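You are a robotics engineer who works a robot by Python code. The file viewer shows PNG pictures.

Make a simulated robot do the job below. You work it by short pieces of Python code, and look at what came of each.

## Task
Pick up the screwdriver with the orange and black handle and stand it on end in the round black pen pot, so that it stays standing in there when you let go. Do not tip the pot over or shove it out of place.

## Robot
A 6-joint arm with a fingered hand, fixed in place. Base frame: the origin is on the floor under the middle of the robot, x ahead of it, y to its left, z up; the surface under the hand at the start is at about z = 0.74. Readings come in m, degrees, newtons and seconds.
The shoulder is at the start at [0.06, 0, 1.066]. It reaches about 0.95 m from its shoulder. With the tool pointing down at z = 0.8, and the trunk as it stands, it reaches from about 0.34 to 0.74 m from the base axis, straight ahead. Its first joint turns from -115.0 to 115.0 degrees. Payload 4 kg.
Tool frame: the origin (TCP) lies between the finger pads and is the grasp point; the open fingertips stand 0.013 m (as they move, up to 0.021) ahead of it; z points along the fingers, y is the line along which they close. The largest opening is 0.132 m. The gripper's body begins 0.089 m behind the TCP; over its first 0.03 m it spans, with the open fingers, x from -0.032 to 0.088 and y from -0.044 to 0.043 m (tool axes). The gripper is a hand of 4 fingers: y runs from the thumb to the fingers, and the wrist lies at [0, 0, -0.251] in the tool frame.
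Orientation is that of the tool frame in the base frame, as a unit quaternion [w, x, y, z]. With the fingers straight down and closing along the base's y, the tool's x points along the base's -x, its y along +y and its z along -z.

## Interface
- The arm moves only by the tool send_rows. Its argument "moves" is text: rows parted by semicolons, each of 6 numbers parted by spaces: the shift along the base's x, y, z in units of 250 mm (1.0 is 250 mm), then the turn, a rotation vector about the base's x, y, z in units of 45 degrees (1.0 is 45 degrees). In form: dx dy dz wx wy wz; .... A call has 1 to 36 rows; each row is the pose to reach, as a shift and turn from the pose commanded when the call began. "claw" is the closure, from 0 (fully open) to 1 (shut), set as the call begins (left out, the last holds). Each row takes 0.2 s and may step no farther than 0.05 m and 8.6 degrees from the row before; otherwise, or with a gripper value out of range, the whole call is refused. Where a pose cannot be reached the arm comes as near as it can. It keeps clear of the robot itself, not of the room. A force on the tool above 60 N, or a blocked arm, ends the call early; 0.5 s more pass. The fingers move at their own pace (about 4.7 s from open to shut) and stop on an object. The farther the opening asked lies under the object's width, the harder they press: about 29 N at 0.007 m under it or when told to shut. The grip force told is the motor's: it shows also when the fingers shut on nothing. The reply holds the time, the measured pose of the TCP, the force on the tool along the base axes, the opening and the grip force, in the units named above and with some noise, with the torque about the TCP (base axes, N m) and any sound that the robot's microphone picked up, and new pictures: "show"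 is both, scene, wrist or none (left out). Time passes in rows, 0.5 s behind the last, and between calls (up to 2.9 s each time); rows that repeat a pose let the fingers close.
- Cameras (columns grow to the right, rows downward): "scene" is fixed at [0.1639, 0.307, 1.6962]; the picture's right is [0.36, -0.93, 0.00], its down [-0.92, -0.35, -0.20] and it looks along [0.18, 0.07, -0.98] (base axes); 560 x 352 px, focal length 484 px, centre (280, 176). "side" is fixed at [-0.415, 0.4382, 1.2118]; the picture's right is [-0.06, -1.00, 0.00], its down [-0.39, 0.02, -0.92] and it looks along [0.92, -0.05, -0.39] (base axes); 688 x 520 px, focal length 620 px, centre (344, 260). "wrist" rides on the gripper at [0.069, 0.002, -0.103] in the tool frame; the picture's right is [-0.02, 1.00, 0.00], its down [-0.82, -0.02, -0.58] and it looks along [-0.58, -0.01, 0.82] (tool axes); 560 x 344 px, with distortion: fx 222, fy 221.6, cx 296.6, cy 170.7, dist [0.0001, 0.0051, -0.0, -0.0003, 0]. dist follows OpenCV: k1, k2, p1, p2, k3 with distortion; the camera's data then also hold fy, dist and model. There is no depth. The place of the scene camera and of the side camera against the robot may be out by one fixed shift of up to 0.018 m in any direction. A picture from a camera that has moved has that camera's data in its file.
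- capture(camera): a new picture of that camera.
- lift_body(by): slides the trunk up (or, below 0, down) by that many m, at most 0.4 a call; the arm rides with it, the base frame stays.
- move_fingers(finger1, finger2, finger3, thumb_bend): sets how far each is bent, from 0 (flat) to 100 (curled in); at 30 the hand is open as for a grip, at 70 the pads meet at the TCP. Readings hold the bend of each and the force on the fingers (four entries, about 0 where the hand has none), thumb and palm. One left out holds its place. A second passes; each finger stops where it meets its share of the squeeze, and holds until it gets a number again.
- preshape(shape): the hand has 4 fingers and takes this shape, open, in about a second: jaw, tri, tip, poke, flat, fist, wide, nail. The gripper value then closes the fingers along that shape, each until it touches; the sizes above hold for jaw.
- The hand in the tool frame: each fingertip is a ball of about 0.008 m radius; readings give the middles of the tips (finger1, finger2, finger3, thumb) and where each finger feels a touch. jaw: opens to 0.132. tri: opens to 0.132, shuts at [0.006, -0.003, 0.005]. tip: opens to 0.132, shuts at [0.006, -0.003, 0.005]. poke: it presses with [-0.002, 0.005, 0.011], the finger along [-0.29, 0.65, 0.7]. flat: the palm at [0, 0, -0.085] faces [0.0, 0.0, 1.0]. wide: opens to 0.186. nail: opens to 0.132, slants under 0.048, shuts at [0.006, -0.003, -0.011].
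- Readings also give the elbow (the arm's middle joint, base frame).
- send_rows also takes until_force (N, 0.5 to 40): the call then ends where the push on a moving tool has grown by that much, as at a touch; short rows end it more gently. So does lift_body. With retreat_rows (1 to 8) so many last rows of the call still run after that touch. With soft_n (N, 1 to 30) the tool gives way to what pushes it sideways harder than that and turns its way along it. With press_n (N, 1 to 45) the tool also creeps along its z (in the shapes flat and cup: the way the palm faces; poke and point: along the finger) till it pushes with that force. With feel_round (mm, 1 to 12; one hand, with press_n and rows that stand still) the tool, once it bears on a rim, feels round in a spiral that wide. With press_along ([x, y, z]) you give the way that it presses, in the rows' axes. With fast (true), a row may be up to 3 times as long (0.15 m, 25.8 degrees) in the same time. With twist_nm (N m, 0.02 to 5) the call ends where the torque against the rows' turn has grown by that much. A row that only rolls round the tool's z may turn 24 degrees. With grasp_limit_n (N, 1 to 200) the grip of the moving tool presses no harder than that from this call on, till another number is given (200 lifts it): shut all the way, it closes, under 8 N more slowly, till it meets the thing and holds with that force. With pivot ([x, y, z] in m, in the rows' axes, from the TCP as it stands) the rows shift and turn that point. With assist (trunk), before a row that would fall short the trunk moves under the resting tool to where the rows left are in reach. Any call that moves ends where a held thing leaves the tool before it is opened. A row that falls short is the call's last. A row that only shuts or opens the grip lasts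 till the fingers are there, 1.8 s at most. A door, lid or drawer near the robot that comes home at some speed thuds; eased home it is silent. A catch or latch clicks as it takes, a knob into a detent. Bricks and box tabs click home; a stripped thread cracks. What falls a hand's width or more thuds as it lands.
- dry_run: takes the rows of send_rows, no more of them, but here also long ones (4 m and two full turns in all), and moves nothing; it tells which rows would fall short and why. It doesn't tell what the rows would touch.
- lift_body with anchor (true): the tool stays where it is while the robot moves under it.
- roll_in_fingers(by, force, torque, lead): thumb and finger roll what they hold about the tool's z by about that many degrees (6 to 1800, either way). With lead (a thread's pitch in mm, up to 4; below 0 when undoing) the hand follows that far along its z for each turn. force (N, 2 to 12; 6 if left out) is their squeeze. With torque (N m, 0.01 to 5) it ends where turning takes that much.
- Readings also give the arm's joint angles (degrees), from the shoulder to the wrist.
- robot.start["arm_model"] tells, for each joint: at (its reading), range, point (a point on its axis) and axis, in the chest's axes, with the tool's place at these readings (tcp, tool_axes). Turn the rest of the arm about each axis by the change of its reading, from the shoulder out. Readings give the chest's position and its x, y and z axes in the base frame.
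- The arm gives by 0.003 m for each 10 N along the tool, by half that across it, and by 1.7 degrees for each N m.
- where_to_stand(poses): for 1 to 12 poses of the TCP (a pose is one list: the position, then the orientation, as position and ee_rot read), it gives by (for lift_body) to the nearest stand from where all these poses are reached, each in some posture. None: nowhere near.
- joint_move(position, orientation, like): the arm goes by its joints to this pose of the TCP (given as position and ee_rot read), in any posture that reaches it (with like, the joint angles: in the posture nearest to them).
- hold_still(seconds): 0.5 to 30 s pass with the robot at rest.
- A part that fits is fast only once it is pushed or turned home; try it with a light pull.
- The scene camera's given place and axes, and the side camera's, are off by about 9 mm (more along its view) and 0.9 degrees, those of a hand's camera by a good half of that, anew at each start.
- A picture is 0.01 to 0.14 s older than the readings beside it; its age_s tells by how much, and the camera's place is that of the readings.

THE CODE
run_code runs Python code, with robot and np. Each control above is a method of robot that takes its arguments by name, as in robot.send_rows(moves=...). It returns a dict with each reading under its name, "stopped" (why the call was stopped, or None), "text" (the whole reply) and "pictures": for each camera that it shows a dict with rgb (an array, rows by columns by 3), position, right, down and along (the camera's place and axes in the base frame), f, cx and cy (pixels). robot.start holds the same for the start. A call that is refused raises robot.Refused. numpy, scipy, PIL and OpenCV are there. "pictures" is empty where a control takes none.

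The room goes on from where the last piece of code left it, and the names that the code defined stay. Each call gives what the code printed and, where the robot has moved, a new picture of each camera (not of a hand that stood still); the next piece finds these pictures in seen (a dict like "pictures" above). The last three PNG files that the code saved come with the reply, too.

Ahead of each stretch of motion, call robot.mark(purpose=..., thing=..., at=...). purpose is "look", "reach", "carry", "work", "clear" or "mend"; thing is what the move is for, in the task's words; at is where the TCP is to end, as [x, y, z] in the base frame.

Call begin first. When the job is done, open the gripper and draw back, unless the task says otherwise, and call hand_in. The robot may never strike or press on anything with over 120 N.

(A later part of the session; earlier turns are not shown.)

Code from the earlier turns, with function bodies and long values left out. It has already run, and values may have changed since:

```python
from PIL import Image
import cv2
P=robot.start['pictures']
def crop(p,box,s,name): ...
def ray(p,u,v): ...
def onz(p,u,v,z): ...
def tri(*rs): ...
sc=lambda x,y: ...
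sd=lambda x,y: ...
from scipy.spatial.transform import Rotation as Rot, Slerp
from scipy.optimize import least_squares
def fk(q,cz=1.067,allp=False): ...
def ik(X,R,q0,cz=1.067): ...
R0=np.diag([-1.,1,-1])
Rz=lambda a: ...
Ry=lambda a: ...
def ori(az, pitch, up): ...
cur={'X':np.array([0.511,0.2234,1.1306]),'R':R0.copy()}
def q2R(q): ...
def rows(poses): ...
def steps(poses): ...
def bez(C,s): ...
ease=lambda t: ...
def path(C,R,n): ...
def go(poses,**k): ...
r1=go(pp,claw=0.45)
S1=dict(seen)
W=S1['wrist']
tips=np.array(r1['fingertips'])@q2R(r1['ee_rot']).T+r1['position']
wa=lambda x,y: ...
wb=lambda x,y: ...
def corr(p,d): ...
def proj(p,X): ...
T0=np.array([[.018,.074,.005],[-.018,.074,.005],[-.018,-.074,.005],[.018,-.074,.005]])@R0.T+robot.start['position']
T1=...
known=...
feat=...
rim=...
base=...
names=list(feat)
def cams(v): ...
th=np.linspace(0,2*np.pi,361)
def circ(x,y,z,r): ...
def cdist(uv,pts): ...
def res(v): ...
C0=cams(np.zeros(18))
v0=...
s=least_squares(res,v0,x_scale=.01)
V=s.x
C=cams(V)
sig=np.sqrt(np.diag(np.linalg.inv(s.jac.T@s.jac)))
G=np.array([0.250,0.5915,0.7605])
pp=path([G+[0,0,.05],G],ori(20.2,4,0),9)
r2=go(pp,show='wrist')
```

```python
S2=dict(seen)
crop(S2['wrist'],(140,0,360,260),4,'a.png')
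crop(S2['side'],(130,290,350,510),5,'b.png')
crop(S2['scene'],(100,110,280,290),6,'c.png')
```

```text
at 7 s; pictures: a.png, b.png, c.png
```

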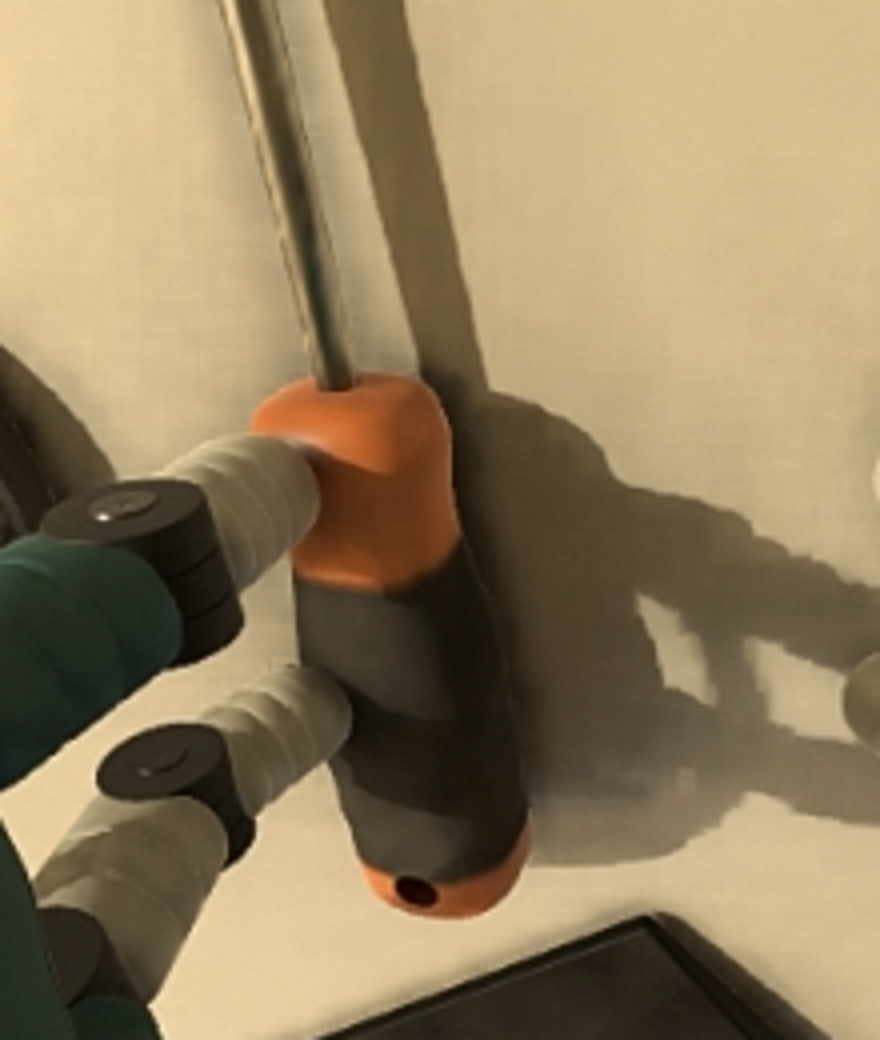

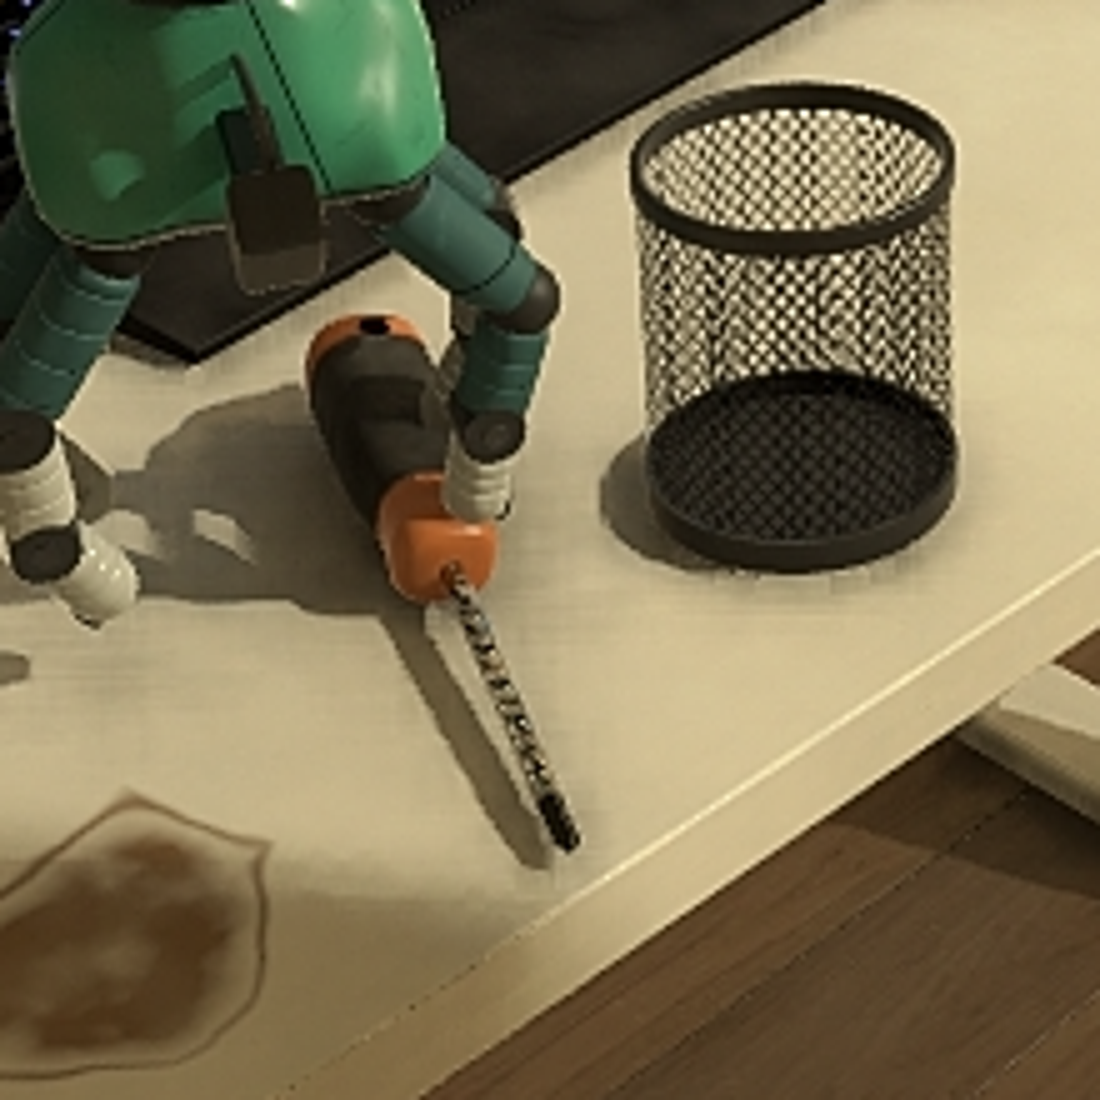

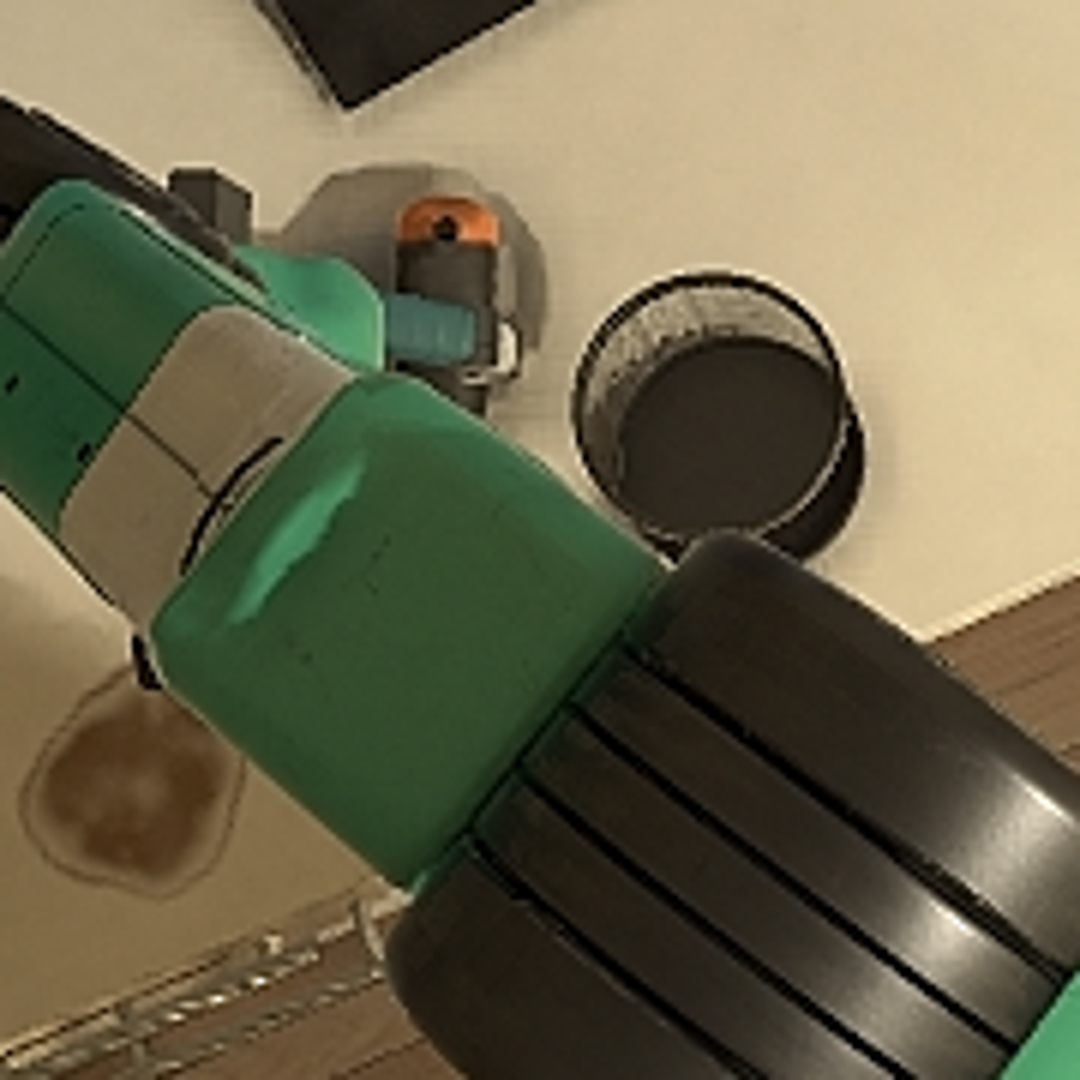

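```python
w2=corr(S2['wrist'],V[12:18]);wc=lambda x,y:(140+x/4,y/4)
hole=tri(ray(C['sc'],100+447/6,110+228/6),ray(C['sd'],*sd(375,325)),ray(w2,*wc(416,890)));print(hole)
neck=tri(ray(C['sd'],*sd(450,573)),ray(w2,*wc(336,388)));print(neck)
o,d1=ray(w2,*wc(336,380));_,d2=ray(w2,*wc(246,0));n=np.cross(d1,d2)
o2,d=ray(C['sd'],*sd(570,848));tip=o2+d*((o-o2)@n)/(d@n);print(tip,np.linalg.norm(tip-neck[0]))
print('kbd',proj(w2,V[27:30]),wc(650,915))
for a in (hole[0]-tip,neck[0]-tip,hole[0]-neck[0]):print(np.degrees(np.arctan2(a[1],a[0])))
print(onz(C['sc'],100+447/6,110+260/6,.757))
```

```text
(array([0.32  , 0.576 , 0.7715]), [np.float64(0.0007584715772657088), np.float64(0.0006263788507365528), np.float64(0.0012229601589211305)])
(array([0.2366, 0.5465, 0.7523]), [np.float64(0.0007867680788918712), np.float64(0.0007867680788918629)])
[0.1343 0.5088 0.7528] 0.10902563765038623
kbd [302.5277 230.2057] (302.5, 228.75)
19.884690029298575
20.22027424705969
19.47111977542809
[0.3126 0.5767 0.757 ]
at 7 s; pictures: none, as the robot has not moved
```

```python
def intool(p,uv,r,x):
    R=q2R(r['ee_rot']);o,d=ray(p,*uv);o=R.T@(o-r['position']);d=R.T@d
    return o+d*(x-o[0])/d[0]
cc=lambda x,y:(90+x/6,220+y/6)
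for n,a,x in [('f1mid',(133,500),.028),('f1dist',(175,672),.027),('f1base',(255,262),.018),('tbase',(620,200),.018),('tmid',(785,372),.018),('tdist',(750,552),.027),('touter',(838,372),.018),('ttip',(731,643),.018),('camTL',(400,85),.085),('camBR',(527,235),.08)]:
    print(n,intool(C['sd'],cc(*a),r1,x))
for n,a,x in [('f1mid',(470,160),.028),('f1dist',(414,119),.027),('tdist',(175,126),.027)]:
    print(n,intool(C['w1'],a,r1,x))
c0=lambda x,y:(380+x/6,y/6)
for n,a,x in [('open f1mid',(232,153),.028),('f1dist',(175,305),.027),('tmid',(738,155),.018),('tdist',(782,305),.027)]:
    print(n,intool(C['sd'],c0(*a),robot.start,x))
```

```text
f1mid [ 0.028   0.0588 -0.0502]
f1dist [ 0.027   0.0563 -0.015 ]
f1base [ 0.018   0.0327 -0.0869]
tbase [ 0.018  -0.0313 -0.0883]
tmid [ 0.018  -0.0587 -0.0488]
tdist [ 0.027  -0.0475 -0.0173]
touter [ 0.018  -0.0688 -0.047 ]
ttip [ 0.018  -0.0441  0.0059]
camTL [ 0.085   0.0123 -0.1394]
camBR [ 0.08   -0.0053 -0.1091]
f1mid [ 0.028   0.0547 -0.0499]
f1dist [ 0.027   0.0528 -0.0168]
tdist [ 0.027  -0.0473 -0.0182]
open f1mid [ 0.028   0.0597 -0.0499]
f1dist [ 0.027   0.0709 -0.0173]
tmid [ 0.018  -0.0593 -0.05  ]
tdist [ 0.027  -0.0704 -0.0179]
at 7 s; pictures: none, as the robot has not moved
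```

```python
POT=np.array([0.2877,0.4617,0.741]);RIM=0.8374
Rx=lambda a:Rot.from_euler('x',a,degrees=True).as_matrix()
ax=np.array([np.cos(np.radians(20)),np.sin(np.radians(20)),0]);lat=np.array([-ax[1],ax[0],0])
Rg=Rz(21)@Ry(-2)@Rx(-7)@R0
Hc=np.r_[neck[0][:2],0.7565]+ax*0.069
G2=Hc+lat*0.008-Rg@[0,0,.005]
def clear(X,R):
    pts=np.array([[.018,-.059,-.05],[-.018,-.059,-.05],[.018,-.05,-.017],[.018,-.044,.005],[.018,-.045,-.07]])@R.T+X
    h=np.linalg.norm(pts[:,:2]-POT[:2],axis=1)-.0415
    return (np.hypot(h,np.maximum(pts[:,2]-RIM,0))-.0105).min()
top=G2+[0,0,.04]
pp=path([cur['X']+[0,0,.06],top+[-.02,.01,.012],top],Rg,10)
print(G2,Rg[:,2],clear(G2,Rg),steps(pp))
for X,R in pp:print(X,round(clear(X,R),4))
assert min(clear(*p) for p in pp)>.007
robot.mark(purpose='mend',thing='screwdriver with the orange and black handle',at=top.tolist())
r3=go(pp)
```

```text
[0.2983 0.5781 0.7615] [ 0.076  -0.1014 -0.9919] 0.009223038073889476 (np.float64(0.013930389274070134), np.float64(1.125347784768921))
[0.2501 0.5915 0.7648] 0.0249
[0.2507 0.5914 0.7759] 0.0249
[0.2533 0.591  0.7896] 0.0241
[0.2586 0.5902 0.8012] 0.0251
[0.2667 0.5886 0.808 ] 0.0255
[0.2761 0.5862 0.8096] 0.0215
[0.2852 0.5835 0.8077] 0.0181
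[0.2924 0.5808 0.8047] 0.0158
[0.2969 0.5788 0.8023] 0.0145
[0.2983 0.5781 0.8015] 0.0141
time_s: 9.2
position: [0.2988, 0.5786, 0.8008]
ee_rot: [0.028, -0.18, 0.982, -0.059]
ft_force: [1.2, 0.0, 0.4]
wrist_torque: [-0.01, 0.02, -0.01]
gripper_width: 0.0714
grip_force: 0.0
shape: jaw
bend: [48.0, 48.0, 48.0, 48.0]
finger forces: [0.1, 0.0, 0.0, 0.0, 0.0, 0.0]
fingertips: [[0.0182, 0.0442, 0.0051], [-0.0186, 0.044, 0.0055], [-0.0174, -0.0435, 0.0053], [0.0175, -0.0443, 0.0051]]
joint angles: [-70.0, 66.8, 0.0, 57.0, -7.0, 60.6, -37.2]
elbow: [0.1871, 0.3514, 1.1886]
joints allow a turn about the tool's z of: [210.0, -130.0]
trunk travel left (down, up): [-0.773, 0.217]
chest position: [-0.0009, -0.0009, 1.0676]
chest axes: [[1.0, 0.0, 0.0], [0.0, 1.0, -0.0002], [0.0, 0.0002, 1.0]]
at 9 s; pictures: scene, wrist, side
```

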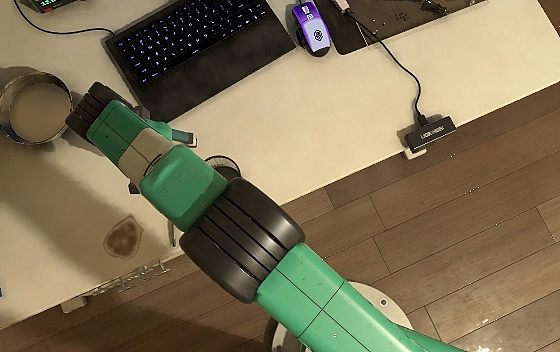

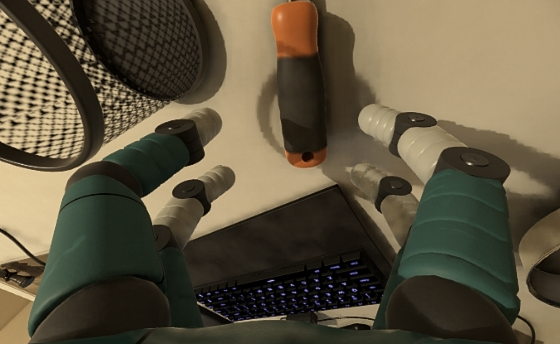

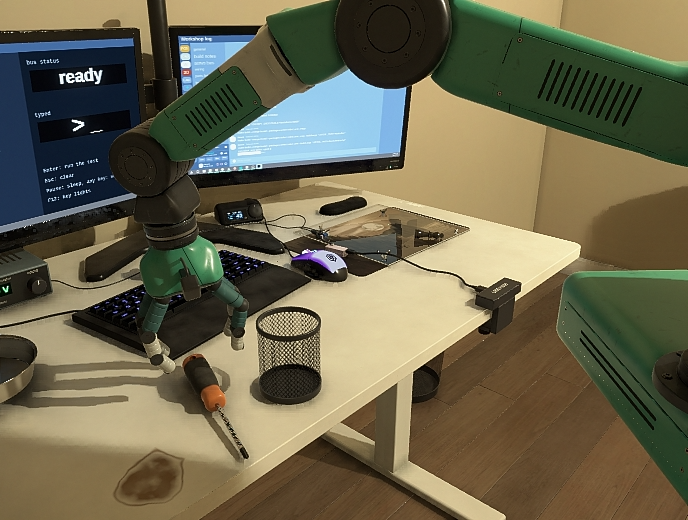

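```python
S3=dict(seen)
crop(S3['wrist'],(200,0,400,200),5,'a.png')
crop(S3['side'],(130,290,350,510),5,'b.png')
w3=corr(S3['wrist'],V[12:18])
for n,a,z in [('neck',(294,2),.756),('cl',(272,18),.757),('cr',(317,16),.757),('L1',(277,85),.757),('R1',(324,85),.757),('L2',(283,140),.757),('R2',(327,138),.757),('butt',(306,167),.762),('kbd',(337,183),.7425)]:
    X=onz(w3,*a,z);print(n,X,(X-G2)@ax,(X-G2)@lat)
```

```text
neck [0.2354 0.5517 0.756 ] -0.0681207209944876 -0.0032699255413884956
cl [0.246  0.5427 0.757 ] -0.06130471358270308 -0.015334096572730247
cr [0.2369 0.5654 0.757 ] -0.062092030668390606 0.009066584599471043
L1 [0.2792 0.5553 0.757 ] -0.025786038028364888 -0.014895179645928482
R1 [0.2682 0.5832 0.757 ] -0.026578706962564067 0.015055469167273882
L2 [0.3163 0.5709 0.757 ] 0.014450483506388903 -0.012945879722749874
R2 [0.3018 0.6003 0.757 ] 0.010812399121610451 0.019639299118093312
butt [0.3291 0.5948 0.762 ] 0.03461202984509488 0.005163818606216346
kbd [0.3485 0.631  0.7425] 0.06524348572540306 0.032509944533486435
at 9 s; pictures: a.png, b.png
```

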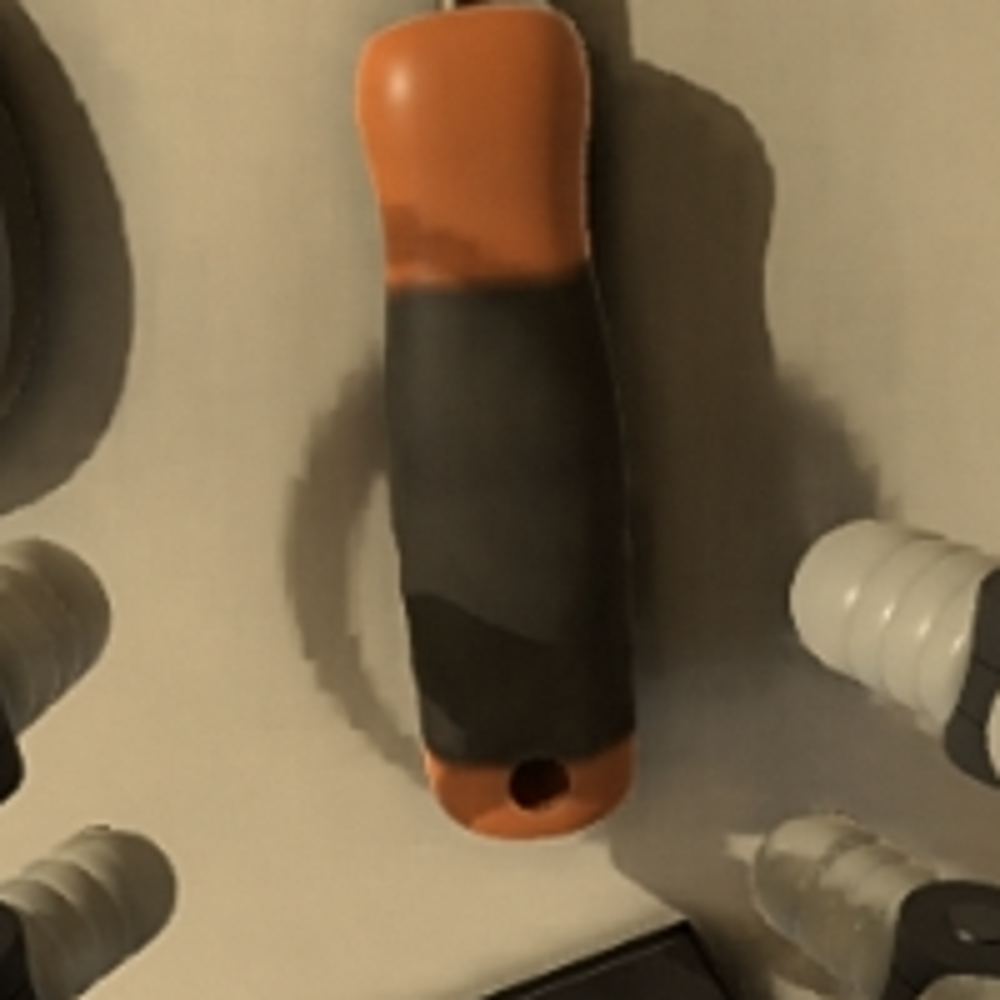

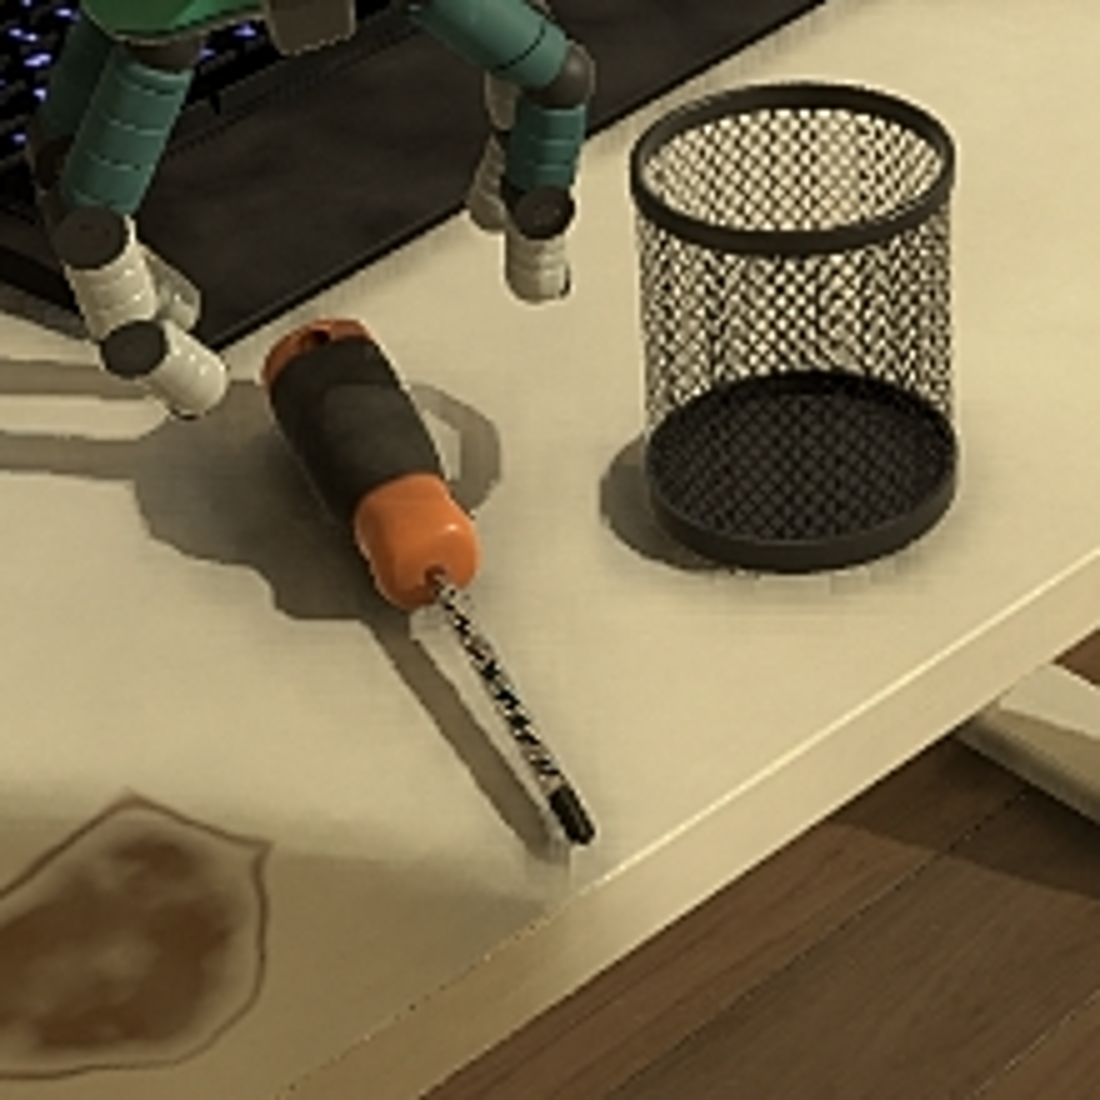

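```python
Rg=Rz(25)@Ry(-2)@Rx(-6)@R0
G3=G2+lat*.003-ax*.002
pp=path([G3+[0,0,.02],G3],Rg,7)
print(G3,min(clear(*p) for p in pp))
robot.mark(purpose='reach',thing='screwdriver with the orange and black handle',at=G3.tolist())
r4=go(pp,claw=0.52,until_force=5,show='wrist')
if not r4['stopped'] and max(r4['finger forces'])<1.5:
    r5=go([pp[-1]]*2,claw=1.0,grasp_limit_n=20)
Image.fromarray(np.array(r4['pictures']['wrist']['rgb']).astype(np.uint8)).save('a.png')
```

```text
[0.2954 0.5802 0.7615] 0.01056425755723084
time_s: 11.6
position: [0.2955, 0.5801, 0.7617]
ee_rot: [0.027, -0.216, 0.975, -0.048]
ft_force: [0.1, -0.2, -0.2]
wrist_torque: [0.03, 0.03, 0.0]
gripper_width: 0.0629
grip_force: 0.0
shape: jaw
bend: [51.0, 51.0, 51.0, 51.0]
finger forces: [0.0, 0.1, 0.0, 0.0, 0.0, 0.0]
fingertips: [[0.018, 0.0407, 0.0059], [-0.0181, 0.0404, 0.0059], [-0.0178, -0.0399, 0.0044], [0.0179, -0.0394, 0.0054]]
joint angles: [-70.2, 69.9, 0.0, 57.8, -6.8, 55.5, -40.8]
elbow: [0.1851, 0.3566, 1.1651]
joints allow a turn about the tool's z of: [210.0, -130.0]
trunk travel left (down, up): [-0.773, 0.217]
chest position: [-0.0009, -0.0012, 1.0676]
chest axes: [[1.0, 0.0, 0.0], [0.0, 1.0, 0.0001], [0.0, -0.0001, 1.0]]
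time_s: 13.8
position: [0.2954, 0.58, 0.7614]
ee_rot: [0.027, -0.216, 0.975, -0.048]
ft_force: [-0.1, 0.4, -0.7]
mean force: [-0.09, 0.13, 0.04]
wrist_torque: [-0.01, -0.02, 0.04]
gripper_width: 0.0256
grip_force: 20.1
shape: jaw
bend: [64.0, 65.0, 64.0, 61.0]
finger forces: [17.3, 17.7, 17.3, 0.0, 17.9, 0.0]
fingertips: [[0.0184, 0.0195, 0.0047], [-0.0179, 0.0165, 0.005], [-0.018, -0.0178, 0.0053], [0.017, -0.0211, 0.0052]]
touch: [[0.018, 0.0136, 0.0041], [-0.0179, 0.0113, 0.004], [-0.0178, -0.0134, 0.0044], [0.0184, -0.0169, 0.0051]]
joint angles: [-70.2, 69.9, 0.0, 57.9, -6.8, 55.4, -40.7]
elbow: [0.1851, 0.3566, 1.1651]
joints allow a turn about the tool's z of: [210.0, -130.0]
trunk travel left (down, up): [-0.773, 0.217]
chest position: [-0.0009, -0.0011, 1.0676]
chest axes: [[1.0, 0.0, 0.0], [0.0, 1.0, 0.0], [0.0, 0.0, 1.0]]
at 14 s; pictures: scene, wrist, side, a.png
```

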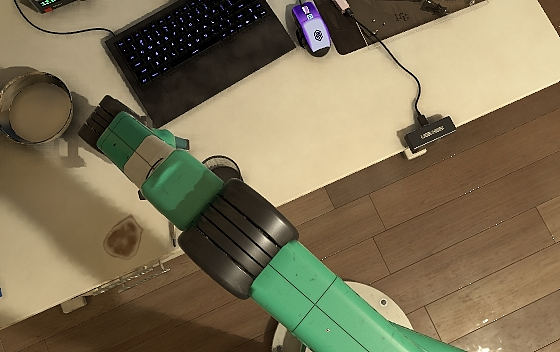

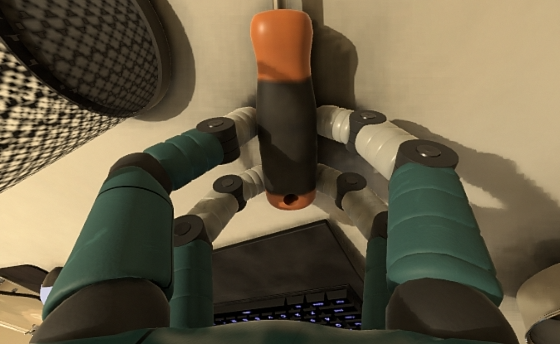

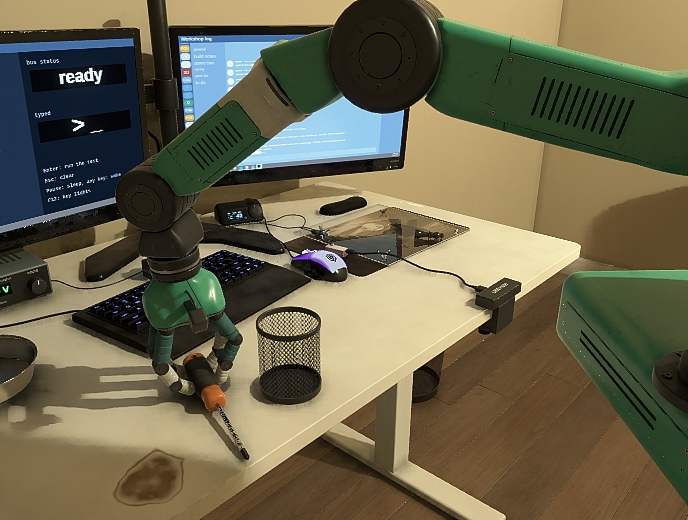

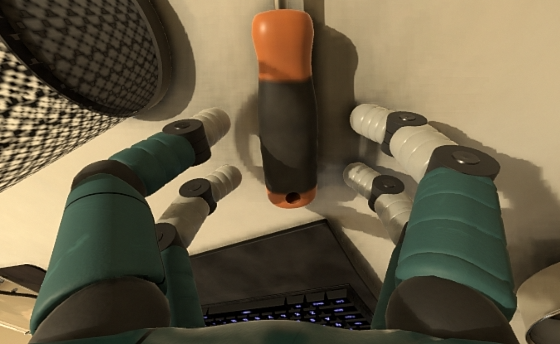

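```python
S5=dict(seen);w5=corr(S5['wrist'],V[12:18]);R5=q2R(r5['ee_rot']);X5=np.array(r5['position'])
nk=tri(ray(C['sd'],217.5,406),ray(w5,282,10));print('neck',nk,R5.T@(nk[0]-X5))
o,d=ray(C['sd'],246.5,459)
for z in (.748,.752,.756):
    t=o+d*(z-o[2])/d[2];print(z,R5.T@(t-X5),np.linalg.norm(t-nk[0]))
TIP=np.array([0.171,-0.003,0.003]);NECK=np.array([0.065,-0.002,0.004])
AZ=42
def fin(lean,az=AZ,pitch=86): return Rz(az)@Rx(-lean)@Ry(-pitch)@R0
Rf=fin(27);print('up axis',-Rf[:,0])
hover=np.r_[POT[:2],RIM+.02]-Rf@TIP
n=26;sl=Slerp([0,1],Rot.from_matrix([cur['R'],Rf]))
pp=[]
for i in range(1,n+1):
    t=i/n;u=ease(np.clip((t-.14)/.86,0,1))
    pp.append((bez([cur['X'],cur['X']+[-.004,.01,.16],hover+[.01,.07,.02],hover],ease(t)),sl(u).as_matrix()))
q=np.array(r5['joint angles'])
for X,R in pp:
    q,e=ik(X,R,q);t=X+R@TIP
    print(X,t,round(np.linalg.norm(t[:2]-POT[:2]),3),round(clear(X,R),3),q.round())
print(steps(pp))
ld=-Rf[:,0]*[1,1,0];ld/=np.linalg.norm(ld)
end=np.r_[POT[:2],.745]-ld*.03-Rf@TIP
print(end,robot.dry_run(moves=rows(pp+[(end,Rf),(end-Rf[:,2]*.05+[0,0,.02],Rf),(end-Rf[:,2]*.07+[0,0,.12],Rf)]))['text'])
```

```text
neck (array([0.2358, 0.5506, 0.7502]), [np.float64(0.0004198345165303293), np.float64(0.00041983451653053027)]) [ 0.0668 -0.0004  0.0091]
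0.748 [0.1714 0.0002 0.008 ] 0.10459623878599193
0.752 [0.1758 0.0012 0.0037] 0.10916980010020873
0.756 [ 0.1802  0.0022 -0.0006] 0.11390189200994304
up axis [-0.2512  0.3832  0.8888]
[0.2954 0.5803 0.7632] [0.142  0.5052 0.7546] 0.152 0.011 [-70.  70.   0.  58.  -7.  55. -41.]
[0.2952 0.5807 0.7684] [0.1418 0.5055 0.7598] 0.152 0.011 [-70.  69.   0.  58.  -7.  56. -41.]
[0.2949 0.5812 0.7769] [0.1415 0.506  0.7682] 0.153 0.012 [-70.  68.   0.  58.  -7.  56. -41.]
[0.2944 0.5819 0.7884] [0.141  0.5067 0.7796] 0.153 0.013 [-70.  67.   0.  59.  -7.  57. -41.]
[0.2936 0.5828 0.8026] [0.1407 0.5067 0.7917] 0.154 0.018 [-71.  66.   0.  59.  -7.  58. -40.]
[0.2923 0.5837 0.8191] [0.1407 0.506  0.8037] 0.153 0.019 [-71.  63.   0.  61.  -9.  57. -40.]
[0.2906 0.5847 0.8374] [0.1412 0.5045 0.8152] 0.153 0.024 [-72.  61.   0.  64. -11.  56. -38.]
[0.2884 0.5856 0.8569] [0.1422 0.5023 0.8258] 0.151 0.028 [-73.  58.   0.  67. -14.  54. -36.]
[0.2856 0.5862 0.8771] [0.1442 0.4996 0.8353] 0.148 0.041 [-75.  55.   0.  71. -18.  52. -34.]
[0.2823 0.5865 0.8973] [0.1473 0.4965 0.8433] 0.145 0.056 [-76.  51.   0.  75. -24.  49. -30.]
[0.2786 0.5863 0.9169] [0.1518 0.4931 0.8498] 0.139 0.073 [-78.  48.   0.  79. -31.  47. -25.]
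[0.2746 0.5854 0.9354] [0.158  0.4897 0.8548] 0.133 0.089 [-80.  45.   0.  84. -39.  44. -19.]
[0.2703 0.5838 0.9523] [0.1659 0.4862 0.8582] 0.124 0.104 [-82.  43.   0.  88. -49.  43. -11.]
[0.266  0.5812 0.9673] [0.1755 0.483  0.8604] 0.114 0.118 [-84.  40.   0.  93. -60.  42.  -2.]
[0.2617 0.5778 0.9801] [0.1866 0.4799 0.8616] 0.103 0.13 [-86.  39.   0.  98. -71.  42.   8.]
[0.2577 0.5735 0.9904] [0.1989 0.4771 0.8619] 0.09 0.141 [-88.  37.   0. 103. -83.  44.  18.]
[0.254  0.5684 0.9984] [0.2118 0.4746 0.8618] 0.077 0.149 [-89.  37.   0. 108. -93.  48.  27.]
[0.2508 0.5626 1.0042] [0.225  0.4722 0.8612] 0.064 0.155 [ -90.   37.    0.  113. -102.   52.   35.]
[0.248  0.5565 1.0079] [0.2379 0.4701 0.8606] 0.05 0.159 [ -91.   37.    0.  117. -109.   57.   42.]
[0.2458 0.5502 1.0099] [0.25   0.4682 0.8599] 0.038 0.162 [ -92.   38.    0.  120. -115.   63.   47.]
[0.244  0.5441 1.0106] [0.2609 0.4664 0.8592] 0.027 0.163 [ -92.   40.    0.  123. -120.   68.   51.]
[0.2427 0.5386 1.0104] [0.2703 0.4648 0.8586] 0.018 0.164 [ -92.   41.    0.  126. -123.   73.   54.]
[0.2417 0.5339 1.0098] [0.2778 0.4635 0.8581] 0.01 0.164 [ -92.   42.    0.  128. -125.   77.   56.]
[0.2411 0.5303 1.009 ] [0.2833 0.4625 0.8577] 0.005 0.164 [ -92.   43.    0.  129. -127.   80.   57.]
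[0.2408 0.5281 1.0084] [0.2866 0.4619 0.8575] 0.001 0.164 [ -92.   44.    0.  130. -128.   82.   58.]
[0.2407 0.5273 1.0082] [0.2877 0.4617 0.8574] 0.0 0.164 [ -92.   44.    0.  130. -128.   83.   59.]
(np.float64(0.02044116373049419), np.float64(6.4573667687760645))
[0.2571 0.5022 0.8958] every row is in reach
fingertips at the last pose, as now bent (base frame): [[0.201, 0.466, 0.995], [0.193, 0.478, 1.028], [0.214, 0.455, 1.044], [0.225, 0.439, 1.014]]
at 14 s; pictures: scene, wrist, side
```

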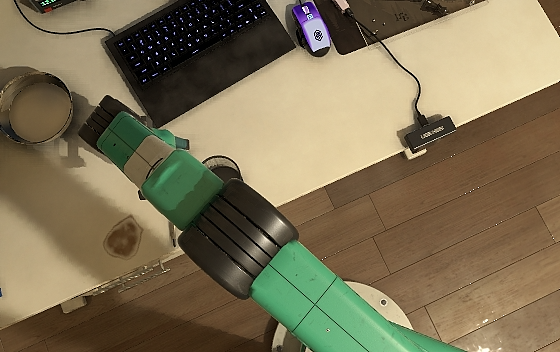

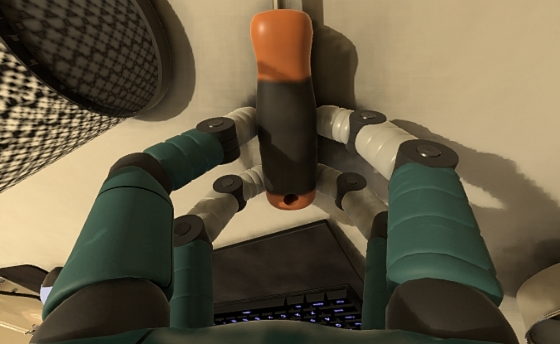

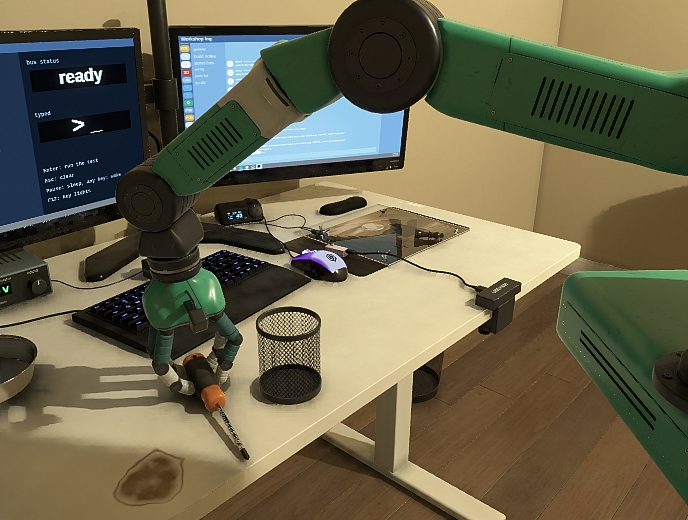

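```python
robot.mark(purpose='carry',thing='screwdriver with the orange and black handle',at=end.tolist())
r6=go(pp)
S6={k:robot.capture(camera=k)['pictures'][k] for k in ('scene','side','wrist')}
crop(S6['scene'],(120,120,280,260),7,'a.png')
crop(S6['side'],(180,170,400,410),4,'b.png')
```

```text
time_s: 19.3
position: [0.241, 0.528, 1.0062]
ee_rot: [0.68, -0.403, 0.608, 0.078]
ft_force: [-0.2, -0.3, -1.0]
wrist_torque: [0.04, -0.01, 0.01]
gripper_width: 0.0256
grip_force: 19.9
shape: jaw
bend: [64.0, 65.0, 64.0, 61.0]
finger forces: [18.0, 17.6, 17.2, 0.0, 17.8, 0.0]
fingertips: [[0.0184, 0.0195, 0.0047], [-0.0179, 0.0165, 0.005], [-0.018, -0.0178, 0.0053], [0.017, -0.0211, 0.0052]]
touch: [[0.0183, 0.0144, 0.0034], [-0.0181, 0.0102, 0.0036], [-0.0176, -0.014, 0.006], [0.018, -0.0168, 0.0048]]
joint angles: [-91.8, 44.6, 0.0, 129.8, -127.9, 83.0, 58.5]
elbow: [0.0502, 0.2979, 1.3179]
joints allow a turn about the tool's z of: [110.0, -230.0]
trunk travel left (down, up): [-0.773, 0.217]
chest position: [-0.0008, -0.0009, 1.0676]
chest axes: [[1.0, 0.0, -0.0001], [0.0, 1.0, -0.0002], [0.0001, 0.0002, 1.0]]
at 19 s; pictures: scene, wrist, side, a.png, b.png
```

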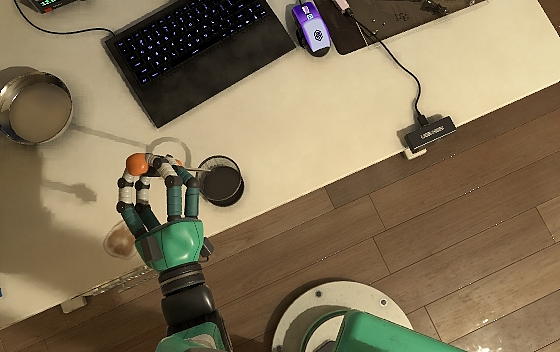

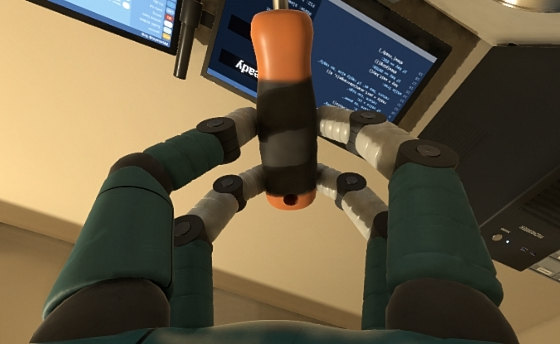

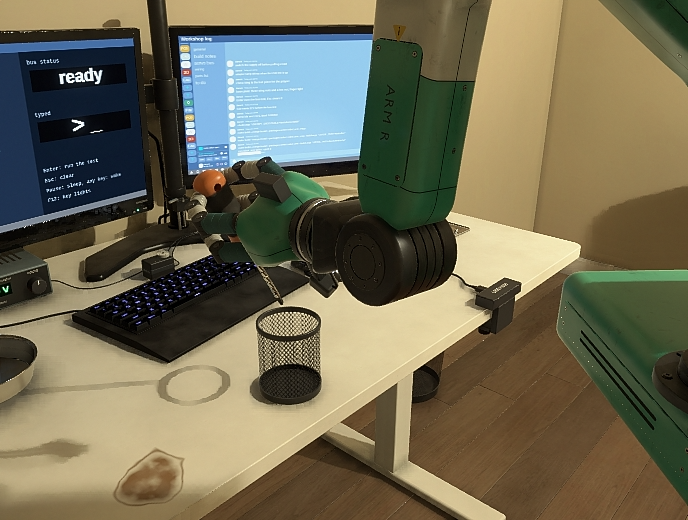

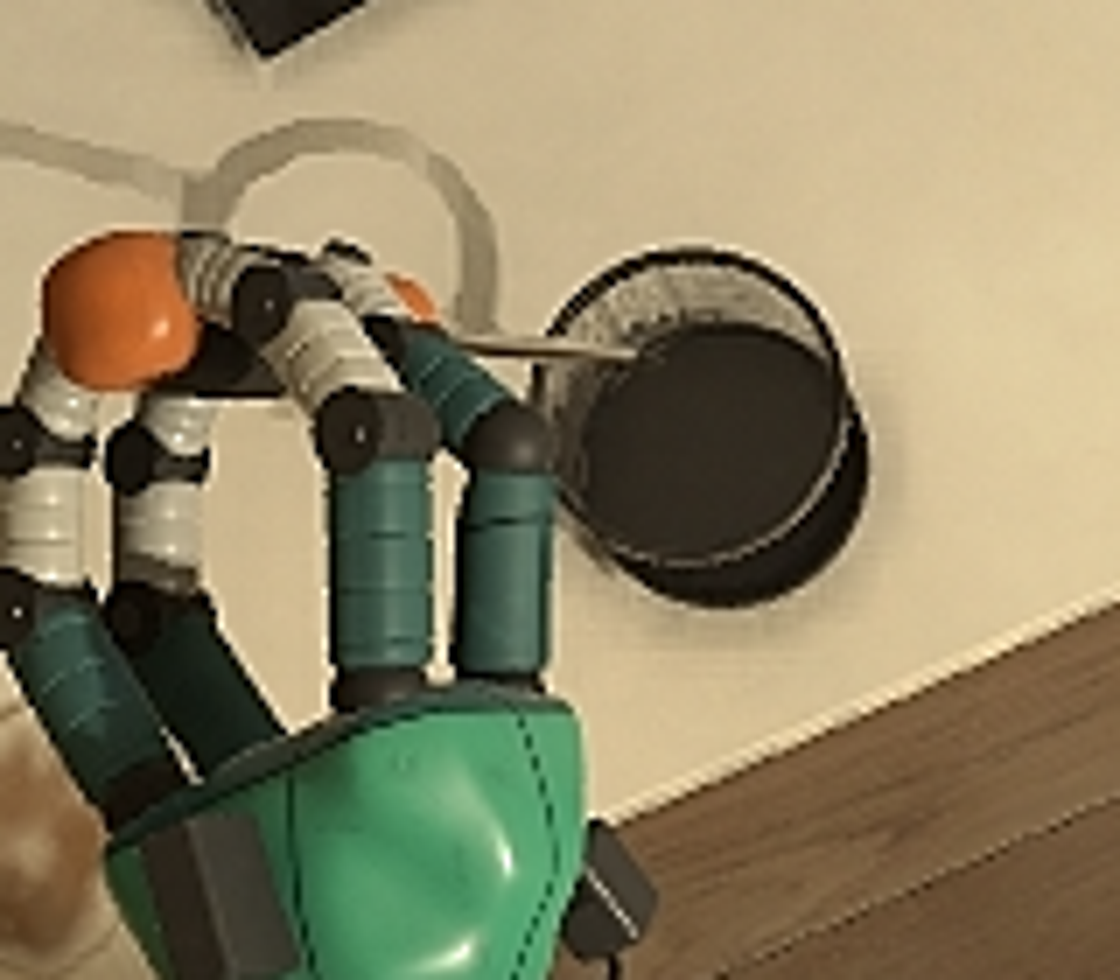

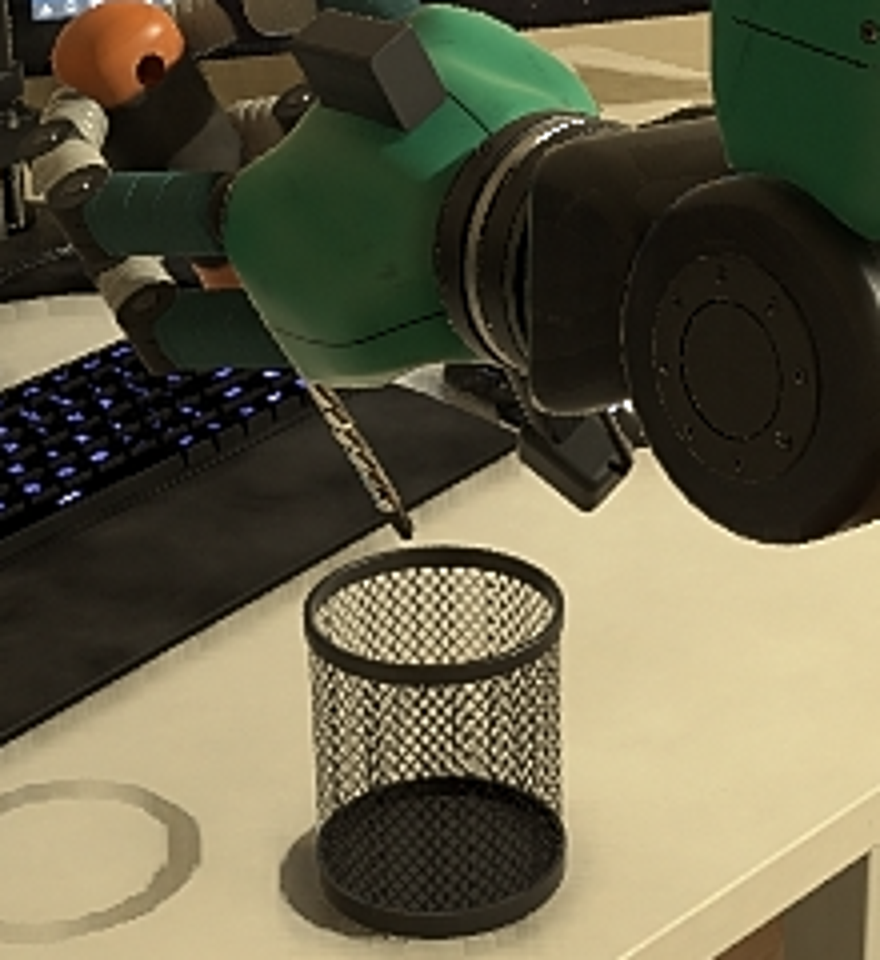

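```python
sa=lambda x,y:(120+x/7,120+y/7); sb=lambda x,y:(180+x/4,170+y/4)
R6=q2R(r6['ee_rot']);X6=np.array(r6['position'])
o,d1=ray(C['sc'],*sa(125,311));_,d2=ray(C['sc'],*sa(635,355));n=np.cross(d1,d2)
def hit(uv):
    o2,d=ray(C['sd'],*uv);return o2+d*((o-o2)@n)/(d@n)
for nme,uv in [('tip',(409,538)),('blk',(391,506)),('shaft',(322,390)),('butt',(118,52))]:
    X=hit(sb(*uv));print(nme,X,R6.T@(X-X6),cur['R'].T@(X-cur['X']))
print(tri(ray(C['sc'],*sa(637,355)),ray(C['sd'],*sb(391,506))),tri(ray(C['sc'],*sa(125,311)),ray(C['sd'],*sb(118,52))))
print(Rot.from_matrix(R6@Rf.T).as_rotvec()*57.3,X6-cur['X'])
def overlay(cam,pic,box,s,name,curves):
    im=np.array(Image.fromarray(np.array(pic['rgb']).astype(np.uint8)).crop(box).resize(((box[2]-box[0])*s,(box[3]-box[1])*s),Image.BICUBIC))
    for c in curves:
        for u in (proj(cam,c)-box[:2])*s: cv2.circle(im,tuple(int(round(a)) for a in u),2,(255,0,0),-1)
    Image.fromarray(im).save(name)
cs=[circ(*POT[:2],RIM,.0392)[::10],circ(*POT[:2],.742,.0394)[::10]]
overlay(C['sc'],S6['scene'],(170,140,260,220),11,'a.png',cs)
overlay(C['sd'],S6['side'],(230,280,350,415),7,'b.png',cs)
```

```text
tip [0.2928 0.4699 0.8589] [ 0.1662 -0.0026  0.0116] [ 0.1678 -0.0013  0.0121]
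blk [0.2886 0.4749 0.8721] [ 0.1515 -0.0028  0.0108] [ 0.1531 -0.0015  0.0113]
shaft [0.2742 0.4932 0.9176] [ 0.1004 -0.0027  0.0086] [ 0.102  -0.0014  0.0093]
butt [0.2379 0.5396 1.0309] [-0.0272 -0.0017  0.0035] [-0.0256 -0.0005  0.0044]
(array([0.2896, 0.4738, 0.8713]), [np.float64(0.0012631644542330576), np.float64(0.0012631644542329837)]) (array([0.2383, 0.539 , 1.0306]), [np.float64(0.0006871439340234974), np.float64(0.0006871439340235942)])
[-0.0041  0.1017 -0.1045] [ 0.0003  0.0007 -0.002 ]
at 19 s; pictures: a.png, b.png
```

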